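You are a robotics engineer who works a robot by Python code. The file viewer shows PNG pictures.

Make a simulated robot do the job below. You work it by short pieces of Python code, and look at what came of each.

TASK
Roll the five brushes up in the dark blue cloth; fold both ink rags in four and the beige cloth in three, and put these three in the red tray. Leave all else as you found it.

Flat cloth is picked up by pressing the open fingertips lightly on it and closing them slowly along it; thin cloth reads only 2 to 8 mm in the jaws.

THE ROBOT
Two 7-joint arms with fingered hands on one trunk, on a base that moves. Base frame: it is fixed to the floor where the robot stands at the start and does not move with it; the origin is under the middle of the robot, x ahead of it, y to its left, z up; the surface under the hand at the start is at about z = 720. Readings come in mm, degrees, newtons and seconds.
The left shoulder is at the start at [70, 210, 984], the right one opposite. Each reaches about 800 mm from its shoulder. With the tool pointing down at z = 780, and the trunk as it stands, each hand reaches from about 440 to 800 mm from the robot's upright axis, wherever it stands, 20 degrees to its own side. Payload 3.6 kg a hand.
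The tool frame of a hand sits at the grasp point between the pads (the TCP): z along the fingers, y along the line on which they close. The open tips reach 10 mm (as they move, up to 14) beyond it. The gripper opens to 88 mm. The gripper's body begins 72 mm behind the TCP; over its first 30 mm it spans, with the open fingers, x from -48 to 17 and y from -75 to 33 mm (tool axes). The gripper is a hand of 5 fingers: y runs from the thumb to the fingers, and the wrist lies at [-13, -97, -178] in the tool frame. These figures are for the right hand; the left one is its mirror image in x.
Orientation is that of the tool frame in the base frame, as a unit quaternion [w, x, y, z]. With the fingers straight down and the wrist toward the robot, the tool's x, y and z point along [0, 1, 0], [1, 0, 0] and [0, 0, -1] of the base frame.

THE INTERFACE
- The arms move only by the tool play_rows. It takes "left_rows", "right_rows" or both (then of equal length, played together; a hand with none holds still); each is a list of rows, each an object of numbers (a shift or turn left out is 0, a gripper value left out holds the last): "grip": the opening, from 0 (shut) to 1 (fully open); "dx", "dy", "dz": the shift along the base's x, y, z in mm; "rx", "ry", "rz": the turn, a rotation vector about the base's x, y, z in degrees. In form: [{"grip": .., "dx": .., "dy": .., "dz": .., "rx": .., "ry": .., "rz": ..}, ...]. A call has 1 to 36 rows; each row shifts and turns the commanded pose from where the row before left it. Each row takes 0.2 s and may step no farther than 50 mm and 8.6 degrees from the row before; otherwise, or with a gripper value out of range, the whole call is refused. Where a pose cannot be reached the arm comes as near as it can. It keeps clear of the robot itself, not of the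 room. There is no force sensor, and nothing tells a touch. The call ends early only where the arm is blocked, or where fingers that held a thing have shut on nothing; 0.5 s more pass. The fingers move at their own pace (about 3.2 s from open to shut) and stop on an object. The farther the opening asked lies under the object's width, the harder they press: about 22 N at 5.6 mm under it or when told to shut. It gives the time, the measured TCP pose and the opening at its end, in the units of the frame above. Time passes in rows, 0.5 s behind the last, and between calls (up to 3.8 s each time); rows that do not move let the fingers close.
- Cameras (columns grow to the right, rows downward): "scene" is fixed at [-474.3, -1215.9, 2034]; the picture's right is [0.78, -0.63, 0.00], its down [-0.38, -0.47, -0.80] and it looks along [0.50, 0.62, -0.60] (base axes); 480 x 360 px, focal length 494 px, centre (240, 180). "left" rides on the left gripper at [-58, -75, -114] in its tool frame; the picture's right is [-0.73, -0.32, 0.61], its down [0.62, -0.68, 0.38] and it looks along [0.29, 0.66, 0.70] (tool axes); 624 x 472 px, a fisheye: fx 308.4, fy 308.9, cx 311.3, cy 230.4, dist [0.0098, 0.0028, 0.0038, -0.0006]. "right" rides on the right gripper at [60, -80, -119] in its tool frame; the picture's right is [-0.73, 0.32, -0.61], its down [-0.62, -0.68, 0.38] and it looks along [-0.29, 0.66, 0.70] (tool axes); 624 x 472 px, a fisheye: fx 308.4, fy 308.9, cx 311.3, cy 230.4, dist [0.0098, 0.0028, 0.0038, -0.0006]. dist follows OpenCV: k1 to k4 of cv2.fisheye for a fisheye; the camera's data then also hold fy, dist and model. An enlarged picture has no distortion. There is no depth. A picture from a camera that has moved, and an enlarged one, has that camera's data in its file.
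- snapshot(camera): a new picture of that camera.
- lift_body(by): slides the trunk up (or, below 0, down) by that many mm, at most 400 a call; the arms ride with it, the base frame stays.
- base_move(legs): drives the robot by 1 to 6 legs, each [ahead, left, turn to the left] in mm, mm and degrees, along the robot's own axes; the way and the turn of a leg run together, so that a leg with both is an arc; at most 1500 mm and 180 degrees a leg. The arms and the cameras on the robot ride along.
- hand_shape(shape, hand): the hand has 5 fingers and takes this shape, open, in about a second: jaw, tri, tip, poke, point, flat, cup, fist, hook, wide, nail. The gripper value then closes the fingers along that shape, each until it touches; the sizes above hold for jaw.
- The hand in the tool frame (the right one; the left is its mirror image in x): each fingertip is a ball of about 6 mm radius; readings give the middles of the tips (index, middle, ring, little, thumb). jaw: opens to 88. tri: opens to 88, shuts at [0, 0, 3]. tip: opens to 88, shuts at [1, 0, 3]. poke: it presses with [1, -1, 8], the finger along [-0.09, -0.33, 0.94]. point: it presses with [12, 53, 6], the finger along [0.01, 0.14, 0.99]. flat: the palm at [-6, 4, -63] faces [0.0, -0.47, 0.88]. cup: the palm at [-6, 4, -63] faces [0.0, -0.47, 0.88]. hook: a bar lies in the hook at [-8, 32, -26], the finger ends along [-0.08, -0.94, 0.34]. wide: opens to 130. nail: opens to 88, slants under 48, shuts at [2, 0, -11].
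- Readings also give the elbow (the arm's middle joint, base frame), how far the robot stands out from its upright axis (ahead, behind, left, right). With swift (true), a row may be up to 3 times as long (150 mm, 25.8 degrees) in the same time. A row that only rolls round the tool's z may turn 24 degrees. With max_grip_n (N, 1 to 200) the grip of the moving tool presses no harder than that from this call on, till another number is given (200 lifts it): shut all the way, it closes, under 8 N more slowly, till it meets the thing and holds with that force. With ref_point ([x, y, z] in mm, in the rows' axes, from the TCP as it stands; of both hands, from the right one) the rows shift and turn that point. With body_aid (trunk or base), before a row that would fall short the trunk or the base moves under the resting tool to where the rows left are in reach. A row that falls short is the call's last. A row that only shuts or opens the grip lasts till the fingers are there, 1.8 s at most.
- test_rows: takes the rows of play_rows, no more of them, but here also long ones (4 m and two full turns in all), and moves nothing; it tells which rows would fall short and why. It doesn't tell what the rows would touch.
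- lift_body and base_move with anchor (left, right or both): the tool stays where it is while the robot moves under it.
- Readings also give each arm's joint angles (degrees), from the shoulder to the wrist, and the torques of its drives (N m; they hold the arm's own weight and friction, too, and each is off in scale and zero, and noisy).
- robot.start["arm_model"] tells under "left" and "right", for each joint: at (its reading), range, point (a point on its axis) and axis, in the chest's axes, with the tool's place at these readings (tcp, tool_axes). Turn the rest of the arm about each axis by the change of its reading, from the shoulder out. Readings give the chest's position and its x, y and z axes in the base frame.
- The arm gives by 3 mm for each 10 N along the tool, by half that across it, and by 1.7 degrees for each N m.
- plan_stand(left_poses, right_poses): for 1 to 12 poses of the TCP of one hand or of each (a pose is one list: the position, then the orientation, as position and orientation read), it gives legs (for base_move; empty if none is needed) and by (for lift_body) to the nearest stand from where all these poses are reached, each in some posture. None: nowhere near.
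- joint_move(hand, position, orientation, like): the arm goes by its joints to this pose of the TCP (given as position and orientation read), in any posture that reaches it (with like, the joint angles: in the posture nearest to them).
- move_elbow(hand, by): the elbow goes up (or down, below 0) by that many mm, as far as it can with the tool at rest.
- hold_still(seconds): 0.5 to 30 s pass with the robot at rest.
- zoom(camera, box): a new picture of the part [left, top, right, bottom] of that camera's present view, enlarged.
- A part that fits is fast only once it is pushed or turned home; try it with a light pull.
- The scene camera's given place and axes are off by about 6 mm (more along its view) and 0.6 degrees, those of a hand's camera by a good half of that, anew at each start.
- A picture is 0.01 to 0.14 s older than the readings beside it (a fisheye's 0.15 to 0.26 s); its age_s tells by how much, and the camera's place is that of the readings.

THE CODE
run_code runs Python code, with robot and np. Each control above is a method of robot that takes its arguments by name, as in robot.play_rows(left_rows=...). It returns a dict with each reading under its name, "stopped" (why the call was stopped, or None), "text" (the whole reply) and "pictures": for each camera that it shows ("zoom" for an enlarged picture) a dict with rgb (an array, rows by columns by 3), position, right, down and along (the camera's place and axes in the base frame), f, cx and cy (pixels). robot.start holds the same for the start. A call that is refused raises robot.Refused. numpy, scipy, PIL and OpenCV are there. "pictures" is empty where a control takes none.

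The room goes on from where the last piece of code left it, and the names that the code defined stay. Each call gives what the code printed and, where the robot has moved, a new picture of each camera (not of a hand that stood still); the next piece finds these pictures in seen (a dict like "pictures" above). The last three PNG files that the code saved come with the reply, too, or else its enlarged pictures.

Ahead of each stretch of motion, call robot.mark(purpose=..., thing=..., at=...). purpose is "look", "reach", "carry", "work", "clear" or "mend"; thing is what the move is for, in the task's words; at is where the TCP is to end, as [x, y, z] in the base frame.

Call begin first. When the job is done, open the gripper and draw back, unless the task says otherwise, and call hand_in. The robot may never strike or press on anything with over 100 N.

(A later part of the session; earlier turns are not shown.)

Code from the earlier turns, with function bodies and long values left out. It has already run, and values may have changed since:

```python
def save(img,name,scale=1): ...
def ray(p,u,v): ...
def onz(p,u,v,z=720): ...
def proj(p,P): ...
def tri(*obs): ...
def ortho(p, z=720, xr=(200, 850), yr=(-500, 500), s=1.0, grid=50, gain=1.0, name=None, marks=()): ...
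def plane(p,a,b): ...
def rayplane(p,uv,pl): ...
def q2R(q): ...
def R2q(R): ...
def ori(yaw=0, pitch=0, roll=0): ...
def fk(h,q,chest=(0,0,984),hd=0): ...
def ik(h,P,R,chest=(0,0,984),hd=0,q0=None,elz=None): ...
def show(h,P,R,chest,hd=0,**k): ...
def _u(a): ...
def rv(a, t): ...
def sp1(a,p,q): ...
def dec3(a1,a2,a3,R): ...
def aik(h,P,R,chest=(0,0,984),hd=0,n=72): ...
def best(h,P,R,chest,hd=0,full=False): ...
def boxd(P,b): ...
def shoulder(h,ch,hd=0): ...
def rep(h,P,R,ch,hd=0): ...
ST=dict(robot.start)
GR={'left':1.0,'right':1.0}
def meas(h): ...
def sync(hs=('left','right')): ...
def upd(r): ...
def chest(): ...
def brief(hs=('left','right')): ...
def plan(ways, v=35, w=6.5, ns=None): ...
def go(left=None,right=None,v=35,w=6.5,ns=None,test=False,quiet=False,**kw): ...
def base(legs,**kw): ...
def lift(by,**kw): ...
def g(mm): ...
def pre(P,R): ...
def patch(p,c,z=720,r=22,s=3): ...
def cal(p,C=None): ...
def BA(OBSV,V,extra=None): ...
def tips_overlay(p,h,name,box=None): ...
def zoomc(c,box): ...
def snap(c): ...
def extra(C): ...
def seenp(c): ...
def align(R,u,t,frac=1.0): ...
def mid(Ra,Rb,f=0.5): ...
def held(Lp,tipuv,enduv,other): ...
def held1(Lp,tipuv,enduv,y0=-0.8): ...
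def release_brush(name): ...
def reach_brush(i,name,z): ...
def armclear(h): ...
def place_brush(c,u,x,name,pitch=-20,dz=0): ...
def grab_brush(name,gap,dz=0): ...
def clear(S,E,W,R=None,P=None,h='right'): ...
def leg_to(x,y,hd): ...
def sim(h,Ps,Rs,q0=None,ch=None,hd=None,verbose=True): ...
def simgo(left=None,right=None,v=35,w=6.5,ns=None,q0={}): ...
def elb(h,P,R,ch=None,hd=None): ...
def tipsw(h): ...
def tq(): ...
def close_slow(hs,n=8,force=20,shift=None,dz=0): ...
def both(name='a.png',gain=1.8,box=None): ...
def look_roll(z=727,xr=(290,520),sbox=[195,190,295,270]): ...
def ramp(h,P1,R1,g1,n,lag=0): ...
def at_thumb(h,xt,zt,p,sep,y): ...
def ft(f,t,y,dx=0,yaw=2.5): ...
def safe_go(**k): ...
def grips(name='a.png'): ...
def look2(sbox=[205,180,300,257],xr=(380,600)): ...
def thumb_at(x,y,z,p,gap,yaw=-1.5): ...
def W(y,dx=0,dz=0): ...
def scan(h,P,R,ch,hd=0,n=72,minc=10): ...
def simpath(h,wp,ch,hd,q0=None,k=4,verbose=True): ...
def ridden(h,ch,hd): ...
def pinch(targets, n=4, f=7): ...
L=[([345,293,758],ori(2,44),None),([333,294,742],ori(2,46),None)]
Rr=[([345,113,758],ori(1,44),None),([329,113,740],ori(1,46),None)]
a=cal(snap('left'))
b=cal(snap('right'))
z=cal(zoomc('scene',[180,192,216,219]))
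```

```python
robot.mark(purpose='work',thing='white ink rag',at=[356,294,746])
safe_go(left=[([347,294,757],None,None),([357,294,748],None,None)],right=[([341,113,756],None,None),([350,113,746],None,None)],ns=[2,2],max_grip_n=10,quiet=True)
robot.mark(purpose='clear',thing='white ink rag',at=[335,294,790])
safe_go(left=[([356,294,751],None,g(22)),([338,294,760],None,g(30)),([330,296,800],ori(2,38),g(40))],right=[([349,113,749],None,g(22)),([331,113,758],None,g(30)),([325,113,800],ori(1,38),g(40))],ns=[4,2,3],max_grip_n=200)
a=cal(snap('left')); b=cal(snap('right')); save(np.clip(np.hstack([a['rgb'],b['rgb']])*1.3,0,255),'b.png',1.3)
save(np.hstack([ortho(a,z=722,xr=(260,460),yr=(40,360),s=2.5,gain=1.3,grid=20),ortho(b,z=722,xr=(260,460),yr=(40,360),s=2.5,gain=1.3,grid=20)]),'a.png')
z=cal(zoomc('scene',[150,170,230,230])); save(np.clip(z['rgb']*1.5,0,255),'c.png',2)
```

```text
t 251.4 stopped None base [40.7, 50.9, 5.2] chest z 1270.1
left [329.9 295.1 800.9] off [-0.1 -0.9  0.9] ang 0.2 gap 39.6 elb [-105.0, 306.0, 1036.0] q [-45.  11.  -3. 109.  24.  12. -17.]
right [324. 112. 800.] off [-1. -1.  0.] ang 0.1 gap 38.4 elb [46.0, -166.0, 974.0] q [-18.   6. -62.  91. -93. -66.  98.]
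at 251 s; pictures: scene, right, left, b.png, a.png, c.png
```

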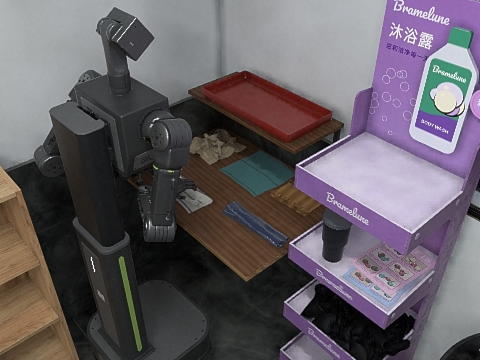

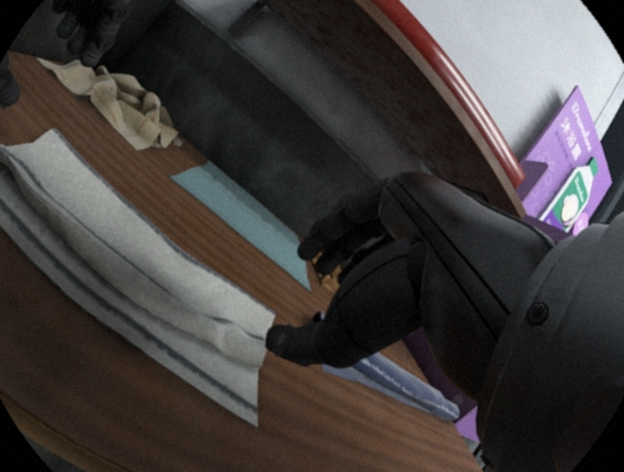

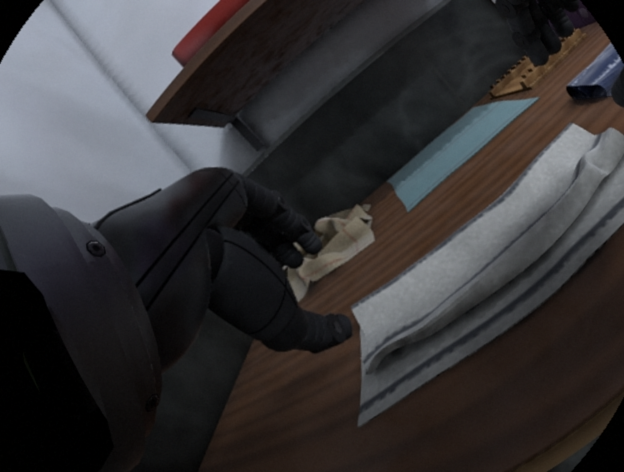

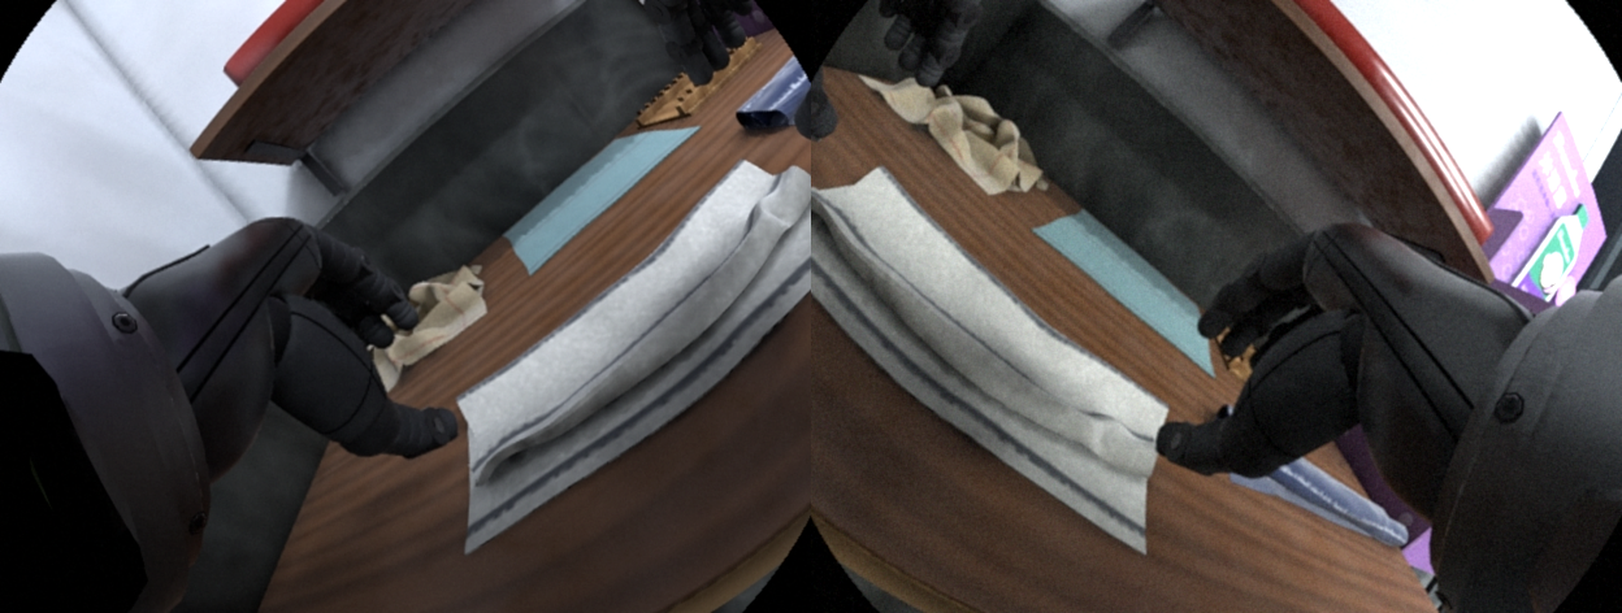

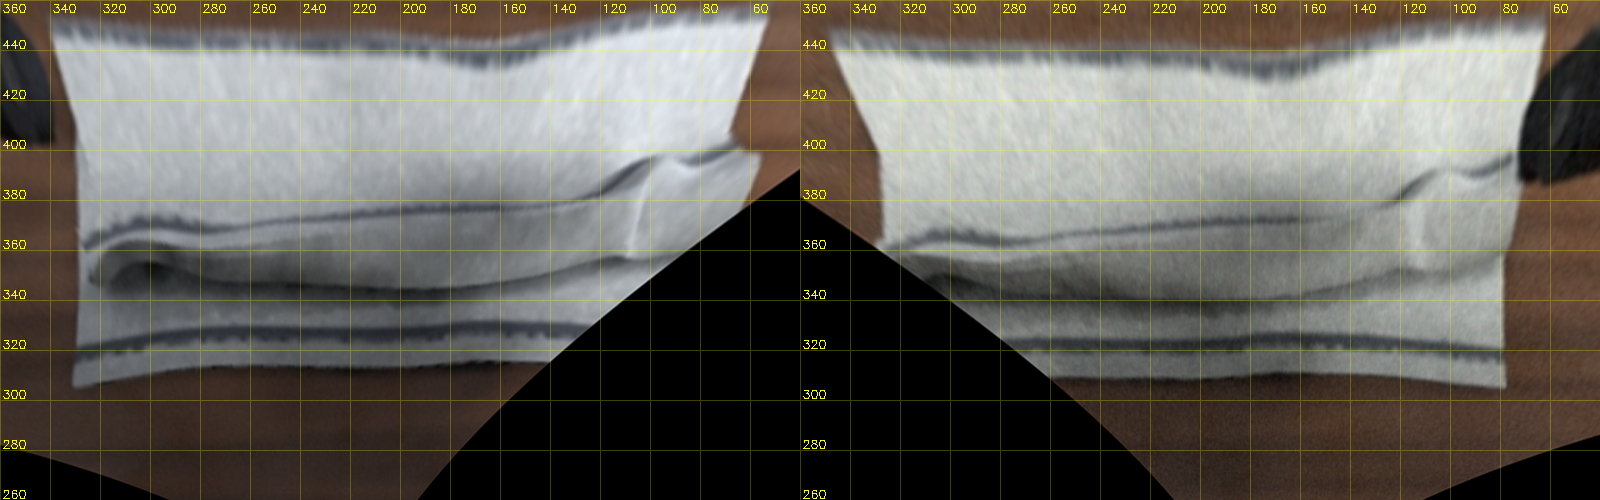

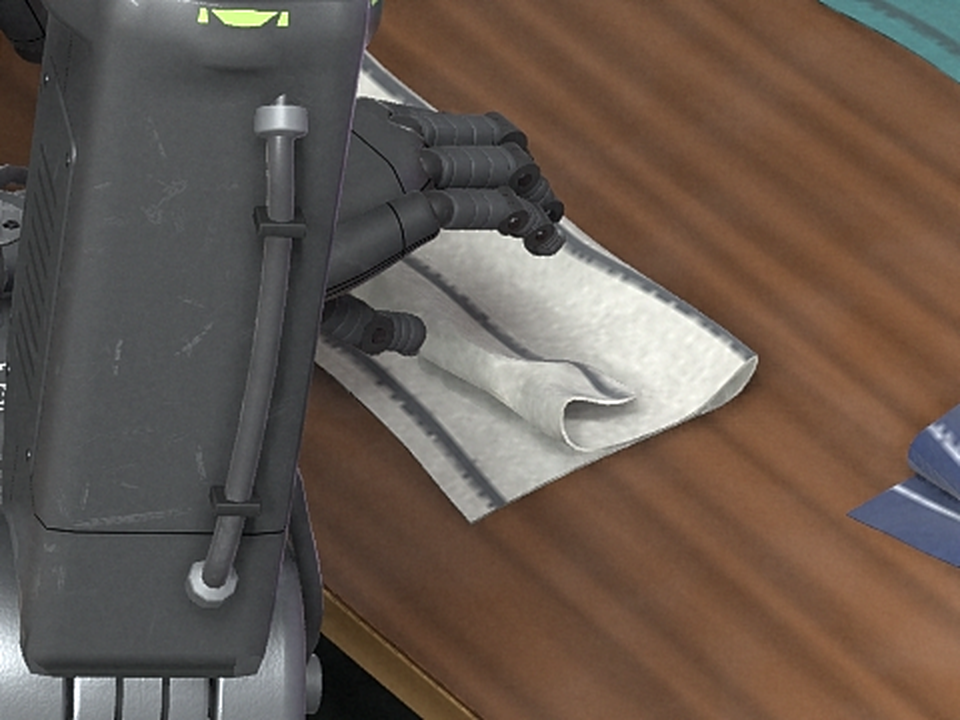

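```python
def stroke(y,x0,x1,p0=0,p1=4,zt=731.5,gap=40,yaw=2):
    def fing(x,z,p):
        R=ori(yaw,p); return np.array([x,y,z])-R.apply([0,gap/2+6,3])*np.array([1,0,1]),R,g(gap)
    return [fing(x0,765,p0+8),fing(x0,zt,p0),fing((x0+x1)/2,zt,p0),fing(x1,zt+1.5,p1),fing(x1-8,770,p1+12)]
L=stroke(283,378,300,0,0); Rr=stroke(122,390,300,0,0)
simgo(left=L,right=Rr,ns=[5,3,3,3,3]); go(left=L,right=Rr,ns=[5,3,3,3,3],test=True)
```

```text
left worst (58, 'rack', 17, array([-127.,  278., 1053.])) | min margin 15 max jump 16 | end (58, 'rack') [-127.  278. 1053.] [-51.   6.   0. 119.   5. -20.  -1.]
right worst (116, 'table', 8, array([  96., -125.,  965.])) | min margin 15 max jump 10 | end (166, 'table') [  17. -156.  983.] [-24.   3. -58.  99. -66. -64.  76.]
n 17 max step 18 ['every row is in reach']
at 251 s; pictures: scene
```

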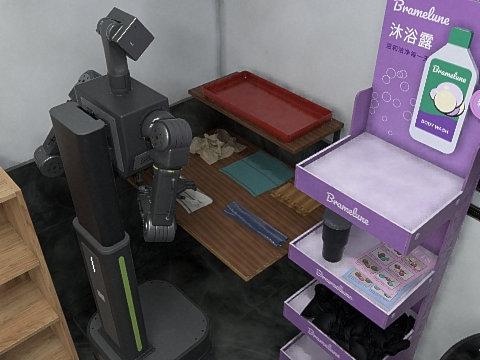

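```python
robot.mark(purpose='mend',thing='white ink rag',at=[274,283,736])
go(left=L[:3],right=Rr[:3],ns=[5,3,3])
print(tipsw('left').round(1).tolist(),tipsw('right').round(1).tolist())
a=cal(snap('left')); b=cal(snap('right')); save(np.clip(np.hstack([a['rgb'],b['rgb']])*1.3,0,255),'b.png',1.3)
z=cal(zoomc('scene',[160,180,220,225])); save(np.clip(z['rgb']*1.5,0,255),'c.png',2)
```

```text
t 254.1 stopped None base [40.7, 50.9, 5.2] chest z 1270.5
left [313.7 282.3 735.2] off [ 0.7 -0.7  0.7] ang 0.4 gap 39.6 elb [-61.0, 305.0, 1006.0] q [-35.  10.  -5. 113.   0. -40.   8.]
right [318.9 121.7 734.3] off [-0.1 -0.3 -0.2] ang 0.5 gap 38.4 elb [64.0, -135.0, 970.0] q [-15.   0. -50.  94. -45. -64.  63.]
[[339.6, 279.0, 730.9], [339.7, 291.8, 732.0], [338.8, 305.6, 735.2], [341.3, 318.3, 745.7], [286.6, 281.1, 733.1]] [[345.2, 127.9, 732.0], [344.9, 113.8, 730.9], [345.5, 98.9, 734.4], [348.7, 86.2, 743.6], [292.6, 119.8, 731.3]]
at 254 s; pictures: scene, right, left, b.png, c.png
```

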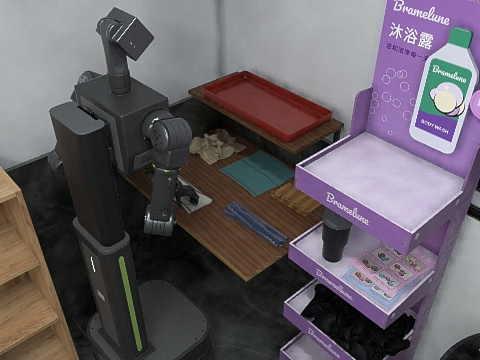

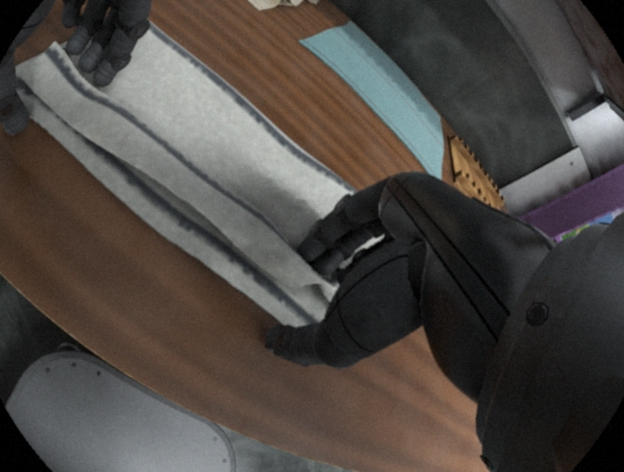

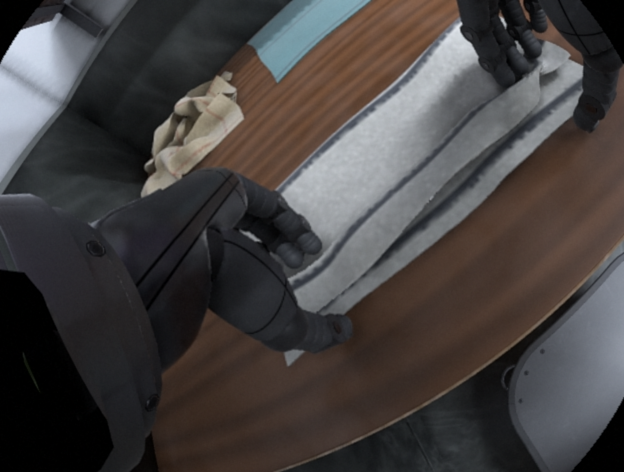

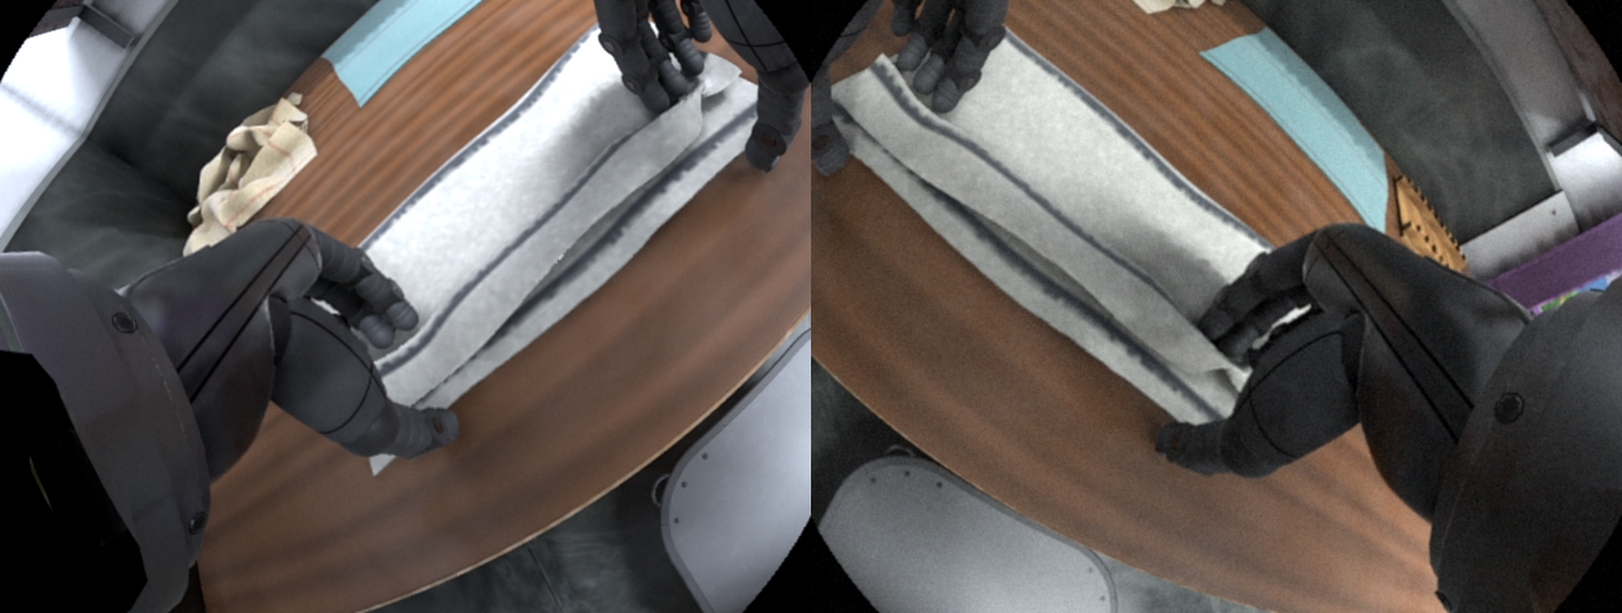

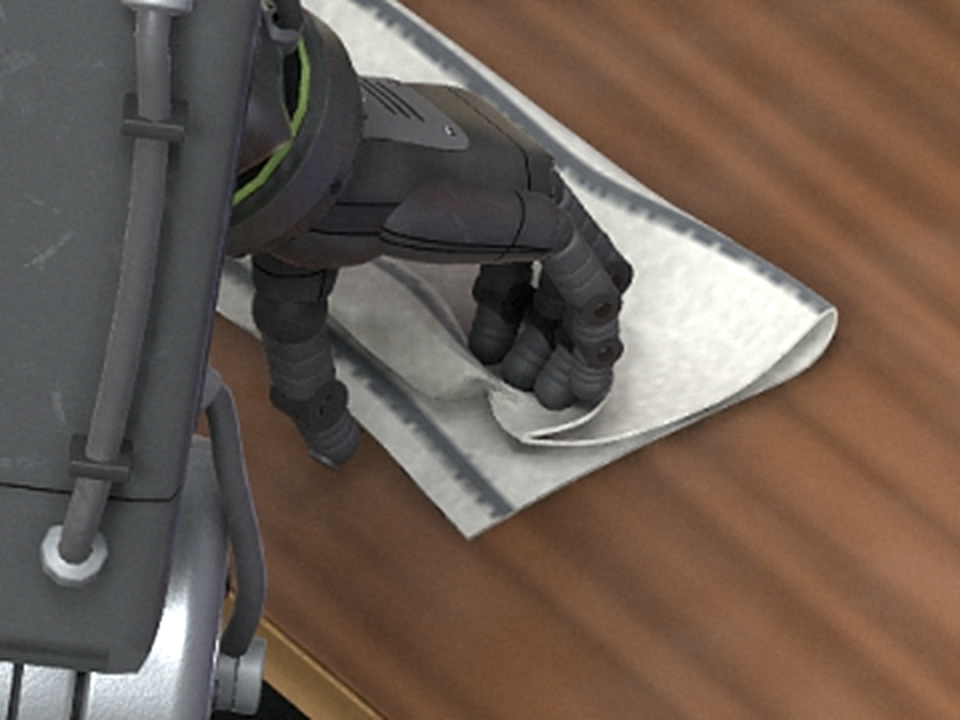

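```python
def fing(x,y,z,p,gap=40,yaw=2):
    R=ori(yaw,p); return np.array([x,y,z])-R.apply([0,gap/2+6,3])*np.array([1,0,1]),R,g(gap)
go(left=[fing(320,283,731,0),fing(298,283,731.5,0)],right=[fing(322,122,730,0),fing(298,122,730,0)],ns=[2,2])
a=cal(snap('left')); b=cal(snap('right')); save(np.clip(np.hstack([a['rgb'],b['rgb']])*1.3,0,255),'b.png',1.3)
z=cal(zoomc('scene',[160,180,220,225])); save(np.clip(z['rgb']*1.5,0,255),'c.png',2)
```

```text
t 255.4 stopped None base [40.7, 50.9, 5.2] chest z 1269.9
left [272.4 282.1 735.5] off [ 0.4 -0.9  1. ] ang 0.4 gap 39.6 elb [-93.0, 317.0, 1028.0] q [-42.  13.  -6. 116.  -3. -36.  13.]
right [271.9 121.8 733.4] off [-0.1 -0.2  0.4] ang 0.5 gap 38.4 elb [34.0, -143.0, 977.0] q [-21.   1. -53.  96. -50. -64.  67.]
at 255 s; pictures: scene, right, left, b.png, c.png
```

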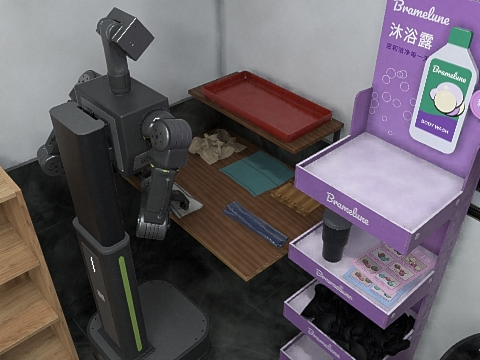

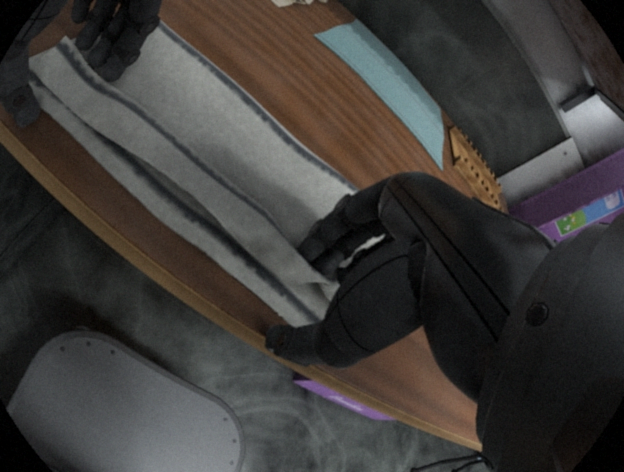

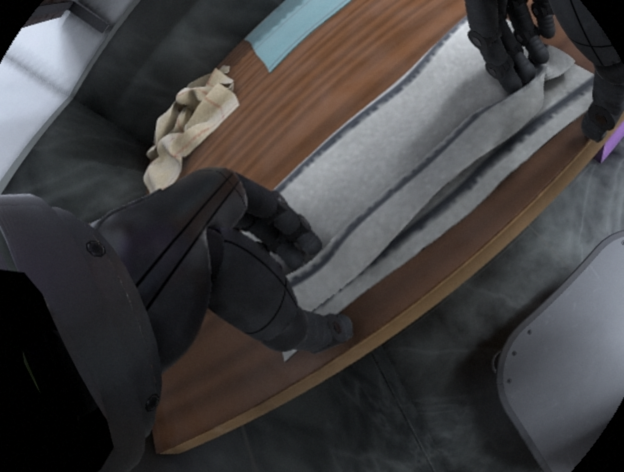

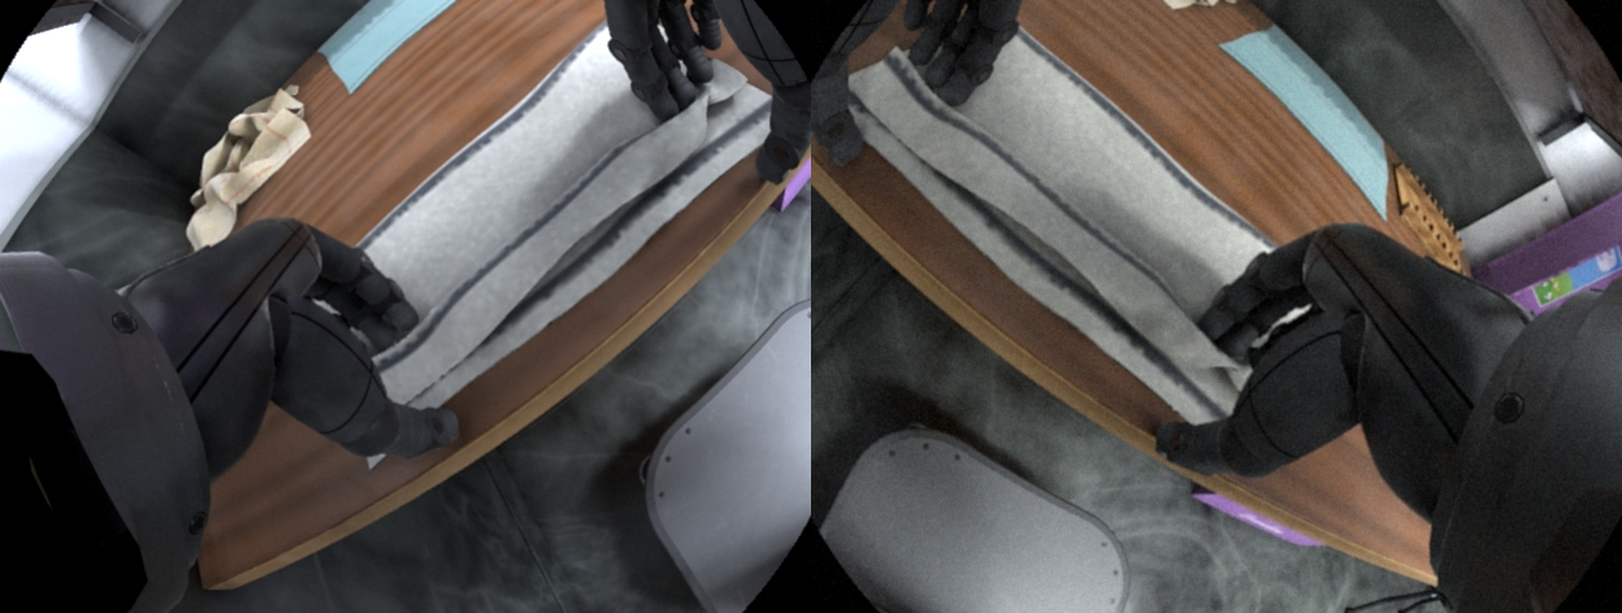

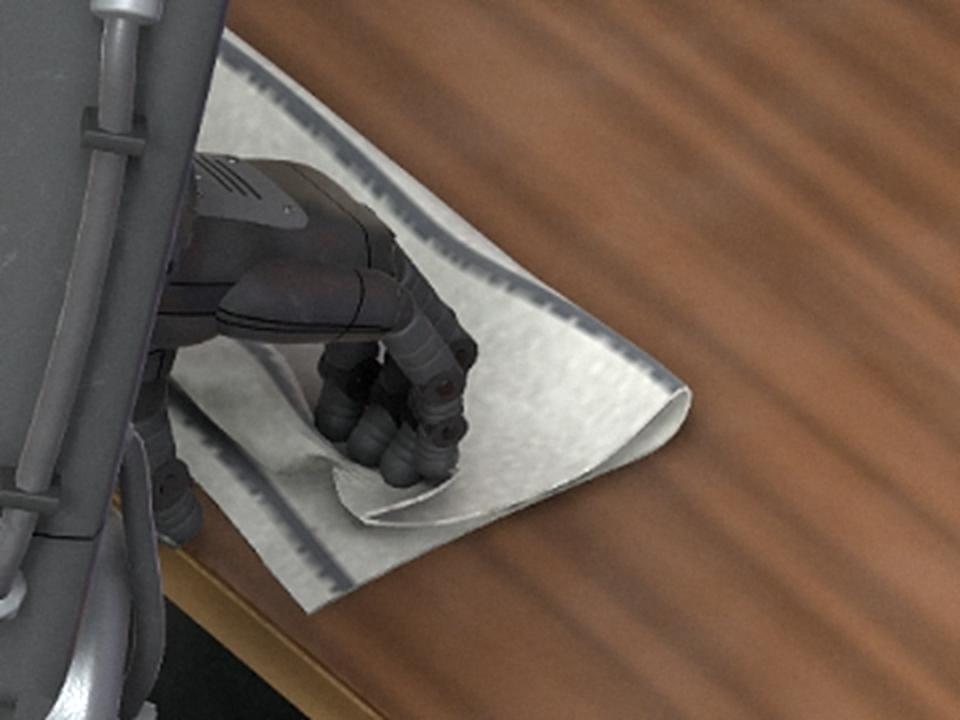

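```python
robot.mark(purpose='mend',thing='white ink rag',at=[330,283,733])
go(left=[([275,283,752],ori(2,0),g(36)),([325,283,765],ori(2,0),g(26))],right=[([275,122,752],ori(2,0),g(36)),([330,122,765],ori(2,0),g(26))],ns=[2,3])
a=cal(snap('left')); b=cal(snap('right')); save(np.clip(np.hstack([a['rgb'],b['rgb']])*1.3,0,255),'b.png',1.3)
save(np.hstack([ortho(a,z=726,xr=(240,420),yr=(40,360),s=2.5,gain=1.3,grid=20),ortho(b,z=726,xr=(240,420),yr=(40,360),s=2.5,gain=1.3,grid=20)]),'a.png')
z=cal(zoomc('scene',[150,180,210,225])); save(np.clip(z['rgb']*1.5,0,255),'c.png',2)
```

```text
t 257.0 stopped None base [40.7, 50.9, 5.2] chest z 1269.9
left [325.7 282.1 766. ] off [ 0.7 -0.9  1. ] ang 0.3 gap 22.8 elb [-56.1, 324.0, 1006.0] q [-34.  14.  -7. 119.  -0. -47.  12.]
right [330.  121.6 765.1] off [ 0.  -0.4  0.1] ang 0.2 gap 26.0 elb [62.0, -132.0, 970.0] q [-16.  -1. -49. 100. -43. -68.  57.]
at 257 s; pictures: scene, right, left, b.png, a.png, c.png
```

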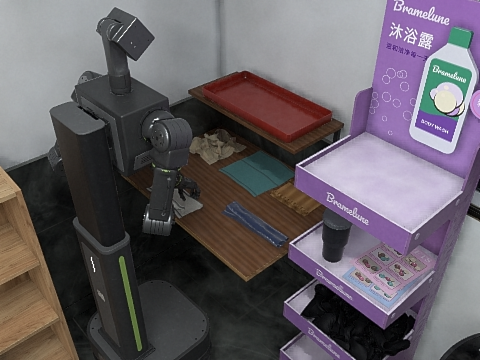

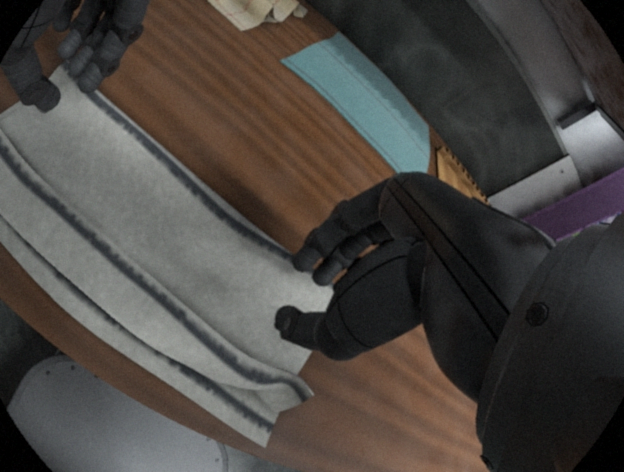

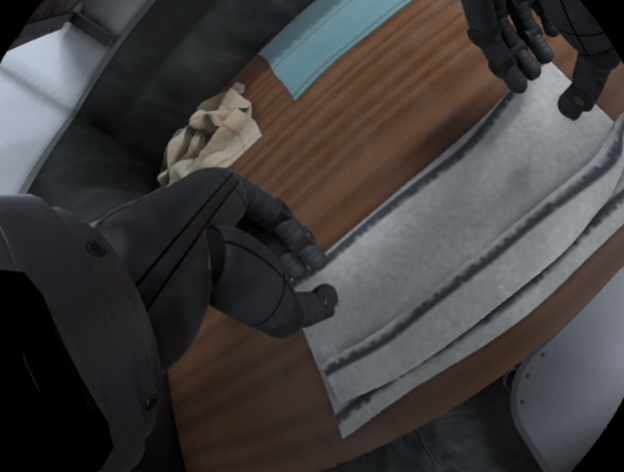

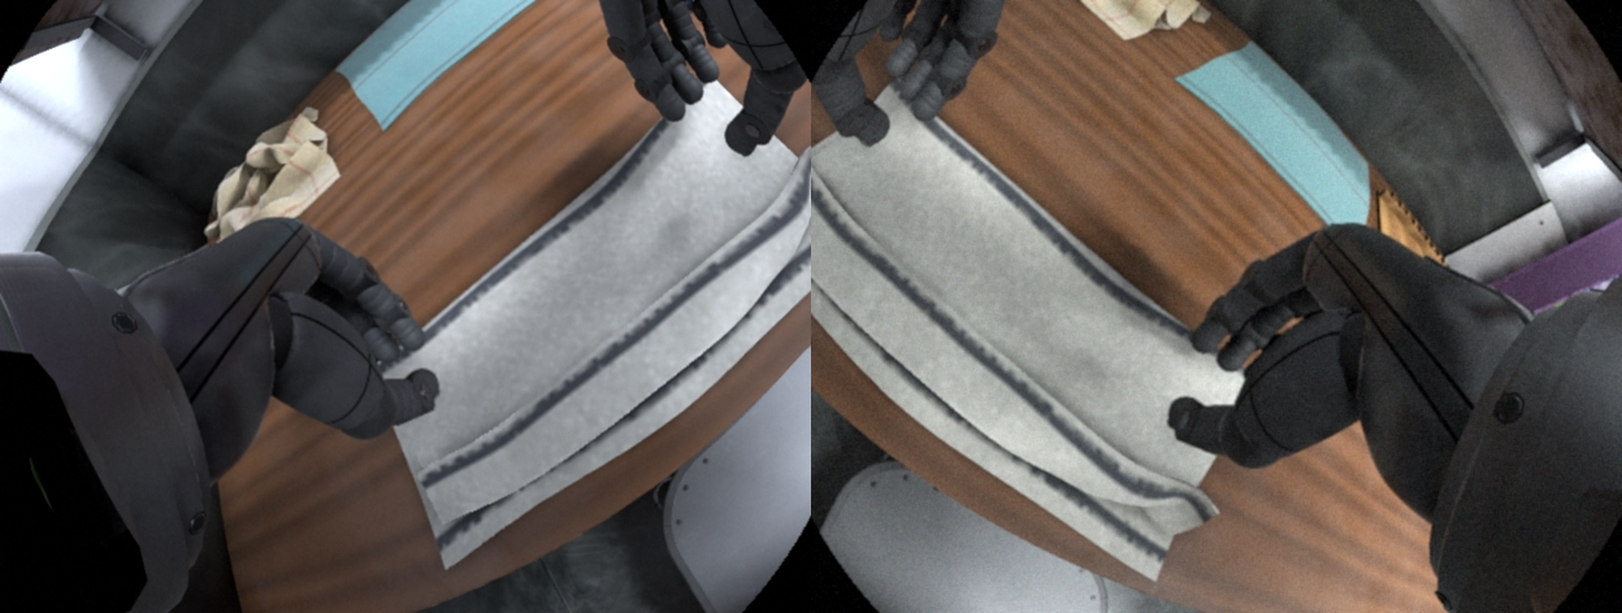

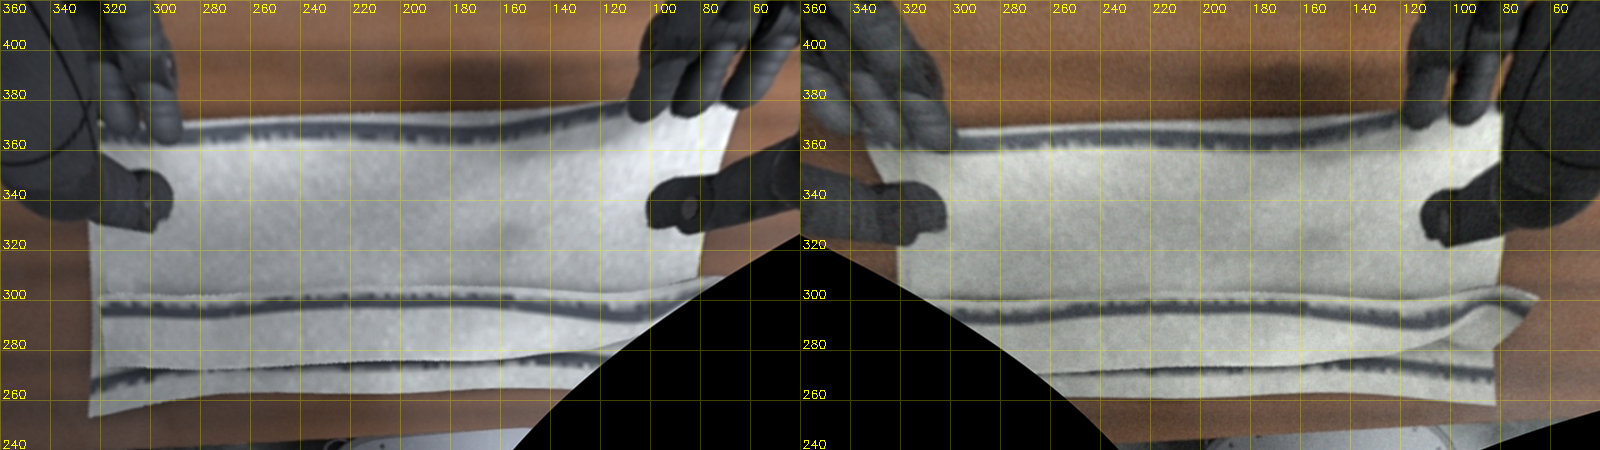

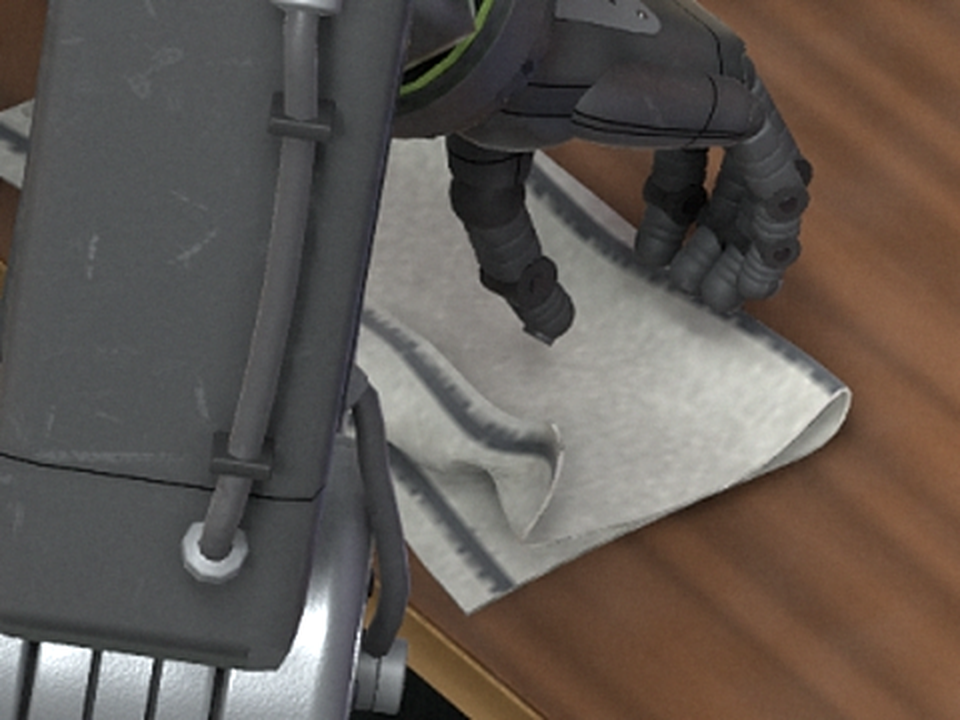

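```python
robot.mark(purpose='mend',thing='white ink rag',at=[348,278,730])
R0=ori(2,0)
go(left=[([328,278,730],R0,g(26))],right=[([329,124,730],R0,g(26))],ns=[3])
print(tipsw('left').round(1).tolist(),tipsw('right').round(1).tolist())
go(left=[([338,278,730],R0,g(58))],right=[([339,124,730],R0,g(58))],ns=[6])
print(tipsw('left').round(1).tolist(),tipsw('right').round(1).tolist())
a=cal(snap('left')); b=cal(snap('right')); save(np.clip(np.hstack([a['rgb'],b['rgb']])*1.3,0,255),'b.png',1.3)
z=cal(zoomc('scene',[155,180,215,225])); save(np.clip(z['rgb']*1.5,0,255),'c.png',2)
```

```text
t 258.3 stopped None base [40.7, 50.9, 5.2] chest z 1270.4
left [328.7 276.5 731.6] off [ 0.7 -1.5  1.6] ang 0.4 gap 25.5 elb [-46.0, 314.0, 999.0] q [-32.  12.  -8. 111.  -2. -41.  12.]
right [328.8 123.3 731.1] off [-0.2 -0.7  1.1] ang 0.5 gap 26.7 elb [71.0, -131.0, 969.0] q [-14.  -1. -49.  92. -44. -63.  63.]
[[347.6, 272.7, 728.7], [347.6, 285.6, 728.9], [346.6, 299.8, 731.0], [347.7, 312.1, 741.3], [307.8, 275.6, 729.1]] [[347.7, 128.7, 728.2], [348.1, 114.2, 728.7], [348.5, 101.4, 730.8], [348.6, 87.9, 740.7], [309.6, 123.1, 728.8]]
t 260.1 stopped None base [40.8, 50.9, 5.2] chest z 1270.2
left [338.8 276.9 731. ] off [ 0.8 -1.1  1. ] ang 0.4 gap 26.2 elb [-37.0, 315.0, 995.0] q [-30.  12.  -8. 110.  -2. -42.  12.]
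right [339.  123.6 730.1] off [ 0.  -0.4  0.1] ang 0.4 gap 24.6 elb [77.0, -128.0, 967.0] q [-13.  -1. -49.  92. -43. -63.  62.]
[[352.5, 272.6, 728.6], [359.9, 285.9, 728.3], [353.3, 300.0, 731.2], [355.3, 313.1, 741.2], [325.7, 275.4, 730.7]] [[352.1, 129.6, 727.6], [357.0, 116.2, 726.4], [354.6, 101.0, 730.1], [356.2, 87.6, 740.1], [326.8, 124.1, 729.1]]
at 261 s; pictures: scene, right, left, b.png, c.png
```

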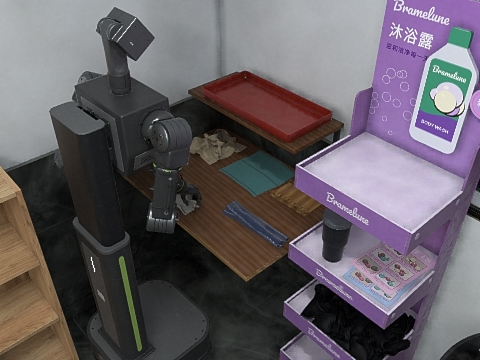

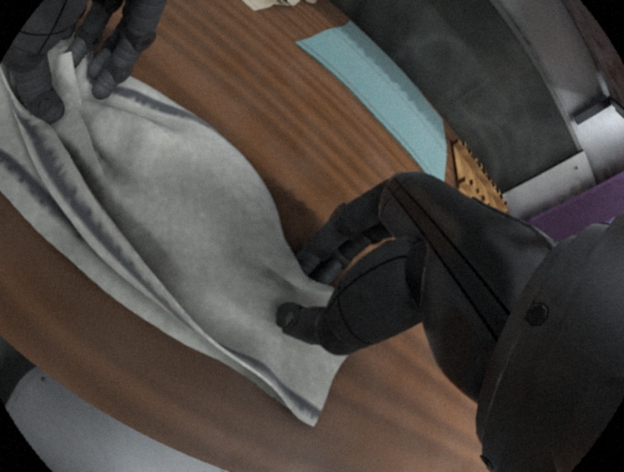

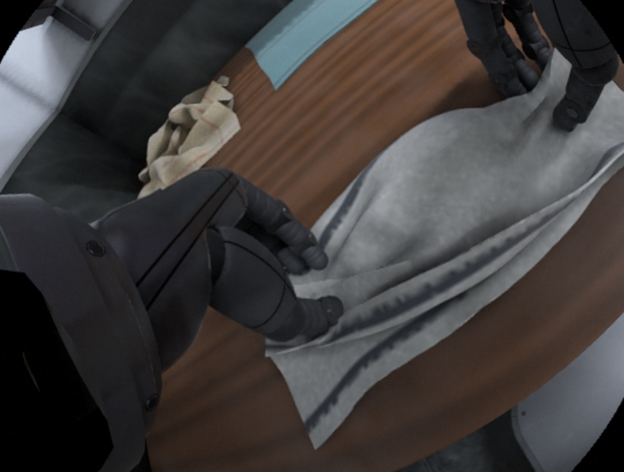

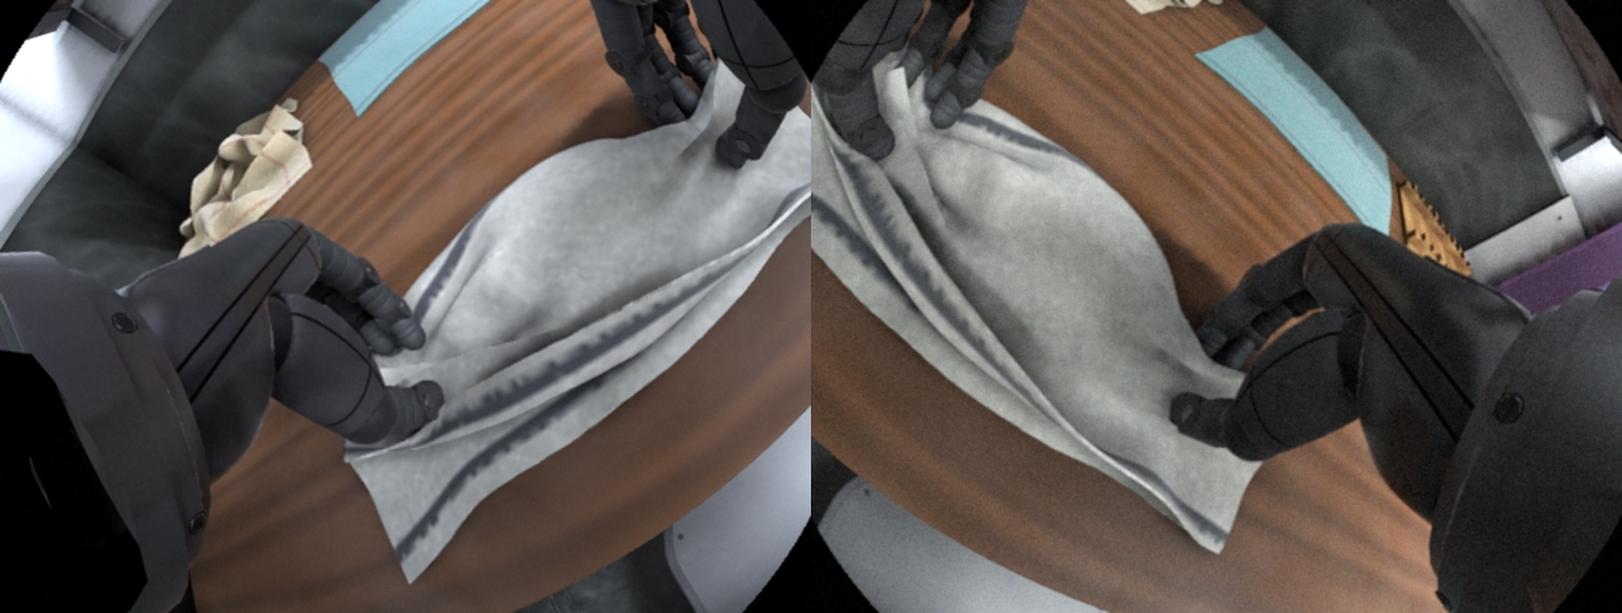

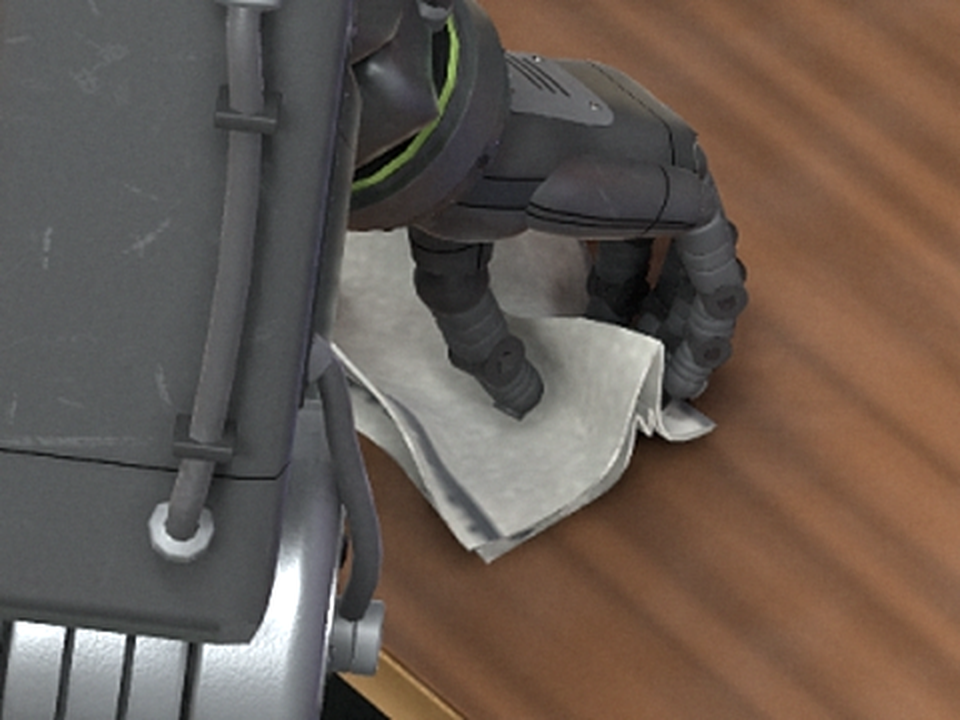

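```python
print(g(26),g(58),GR)
r=robot.snapshot(camera='left'); print(r['text'][:1500])
r=robot.test_rows(left_rows=[dict(dx=0)]); print(r['text'][:3000])
```

```text
0.29545454545454547 0.6590909090909091 {'left': 0.6590909090909091, 'right': 0.6590909090909091}
taken
every row is in reach
left fingertips at the last pose, as now bent (base frame): [[353.0, 272.0, 727.0], [359.0, 286.0, 727.0], [351.0, 300.0, 730.0], [352.0, 313.0, 740.0], [322.0, 276.0, 728.0]]
at 261 s; pictures: scene
```

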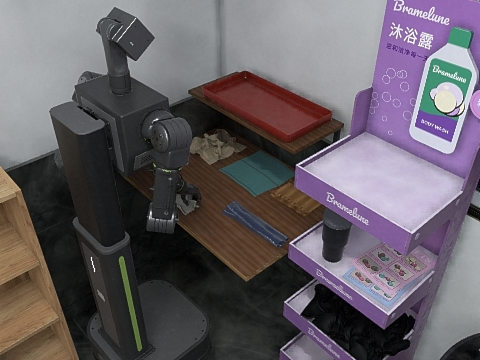

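```python
go(left=[([338,278,733],R0,g(58))],right=[([339,124,733],R0,g(58))],ns=[2])
print(ST['left_fingertips'],ST['right_fingertips'])
a=cal(snap('left')); b=cal(snap('right')); save(np.clip(np.hstack([a['rgb'],b['rgb']])*1.3,0,255),'b.png',1.3)
z=cal(zoomc('scene',[155,180,215,225])); save(np.clip(z['rgb']*1.5,0,255),'c.png',2)
print({k:v for k,v in ST.items() if k not in('pictures','text')})
```

```text
t 261.9 stopped None base [40.7, 50.9, 5.2] chest z 1270.2
left [338.4 276.8 733.1] off [ 0.4 -1.2  0.1] ang 0.3 gap 22.3 elb [-38.0, 315.0, 995.0] q [-30.  12.  -8. 110.  -2. -42.  12.]
right [338.9 124.  732.9] off [-0.1  0.  -0.1] ang 0.4 gap 17.7 elb [77.0, -128.0, 968.0] q [-13.  -1. -49.  92. -43. -63.  62.]
[[-4.7, 15.8, 4.5], [9.3, 19.7, 4.7], [23.4, 11.9, -0.2], [35.9, 14.0, -10.2], [-0.2, -17.2, 1.6]] [[4.8, 14.7, 2.5], [-9.2, 15.9, 2.8], [-22.7, 9.6, 0.1], [-35.9, 12.6, -10.3], [0.0, -14.2, 2.6]]
{'stopped': None, 't': 261.9, 'left_position': [338.4, 276.8, 733.1], 'left_orientation': [0.0, 0.697, 0.718, 0.001], 'left_finger_gap': 22.3, 'left_shape': 'jaw', 'left_fingertips': [[-4.7, 15.8, 4.5], [9.3, 19.7, 4.7], [23.4, 11.9, -0.2], [35.9, 14.0, -10.2], [-0.2, -17.2, 1.6]], 'left_joint angles': [-29.9, 11.8, -8.1, 110.4, -1.5, -42.4, 12.2], 'left_joint torques': [-0.23, 1.45, 1.0, 5.11, -0.15, 0.42, 0.0], 'left_elbow': [-38.0, 315.0, 995.0], 'right_position': [338.9, 124.0, 732.9], 'right_orientation': [0.001, 0.696, 0.718, 0.003], 'right_finger_gap': 17.7, 'right_shape': 'jaw', 'right_fingertips': [[4.8, 14.7, 2.5], [-9.2, 15.9, 2.8], [-22.7, 9.6, 0.1], [-35.9, 12.6, -10.3], [0.0, -14.2, 2.6]], 'right_joint angles': [-13.0, -1.1, -48.6, 92.1, -42.7, -63.2, 61.6], 'right_joint torques': [2.7, -6.16, 0.26, 6.4, -0.38, -0.03, -0.16], 'right_elbow': [77.0, -128.0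, 968.0], 'trunk travel left (down, up)': [-806.0, 134.0], 'robot x, y, heading': [40.7, 50.9, 5.2], 'stands out': [370.0, 270.0, 330.0, 270.0], 'chest position': [41.0, 52.8, 1270.2], 'chest axes': [[0.9961, 0.0887, -0.0004], [-0.0887, 0.9961, -0.0007], [0.0003, 0.0007, 1.0]], 'arm_model': {'left': {'at': [133.86, 50.8, -117.33, 110.2, 86.25, -67.76, 59.1], 'range': [[-66.0, 170.0], [-23.0, 147.0], [-147.0, 147.0], [2.0, 144.0], [-164.0, 164.0], [-81.0, 81.0], [-172.0, 172.0]], 'point': [[67.2, 142.2, 0.4], [67.2, 210.2, 0.4], [109.1, 281.5, 40.8], [230.4, 431.5, 139.4], [307.5, 373.0, 151.8], [427.7, 215.7, 149.3], [461.1, 215.7, 105.5]], 'axis': [[0.0, -1.0, -0.0001], [-0.6949, -0.0001, 0.7191], [-0.4545, -0.7749, -0.4393], [0.3615, 0.2903, -0.886], [-0.607, 0.7946, 0.0126], [-0.6825, -0.5132, -0.5203], [-0.6064, 0.0004, 0.7951]], 'slides': [False, False, False, False, False, False, False], 'tcp': [525.6, 203.0, -28.0], 'tool_axes': [[0.0006, 1.0, 0.0], [1.0, -0.0006, 0.0058], [0.0058, 0.0, -1.0]]}, 'right': {'at': [121.95, 45.71, -108.98, 104.66, 80.3, -69.16, 61.36], 'range': [[-66.0, 170.0], [-23.0, 147.0], [-147.0, 147.0], [2.0, 144.0], [-164.0, 164.0], [-81.0, 81.0], [-172.0, 172.0]], 'point': [[67.2, -142.5, 0.3], [67.2, -210.4, 0.3], [121.7, -276.3, 34.5], [270.4, -410.8, 116.6], [345.9, -349.7, 126.6], [459.2, -187.3, 124.1], [492.5, -187.3, 80.4]], 'axis': [[0.0, -1.0, -0.0001], [0.5316, 0.0001, -0.847], [0.5914, -0.7159, 0.3711], [-0.3055, 0.227, 0.9247], [0.5722, 0.82, -0.0122], [0.6987, -0.4797, 0.5308], [0.6049, -0.0002, -0.7963]], 'slides': [False, False, False, False, False, False, False], 'tcp': [556.8, -174.7, -53.3], 'tool_axes': [[0.0004, 1.0, 0.0001], [1.0, -0.0004, 0.0039], [0.0039, 0.0001, -1.0]]}}, "left joints allow a turn about the tool's z of":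 [280.0, -20.0], "right joints allow a turn about the tool's z of": [10.0, -230.0], 'stopped in row 18 (left hand)': 'the arm was blocked; the commanded pose is now the measured one', 'stopped in row 8 (right hand)': 'the held thing left the tool; the commanded pose is now the measured one'}
at 263 s; pictures: scene, right, b.png, c.png
```

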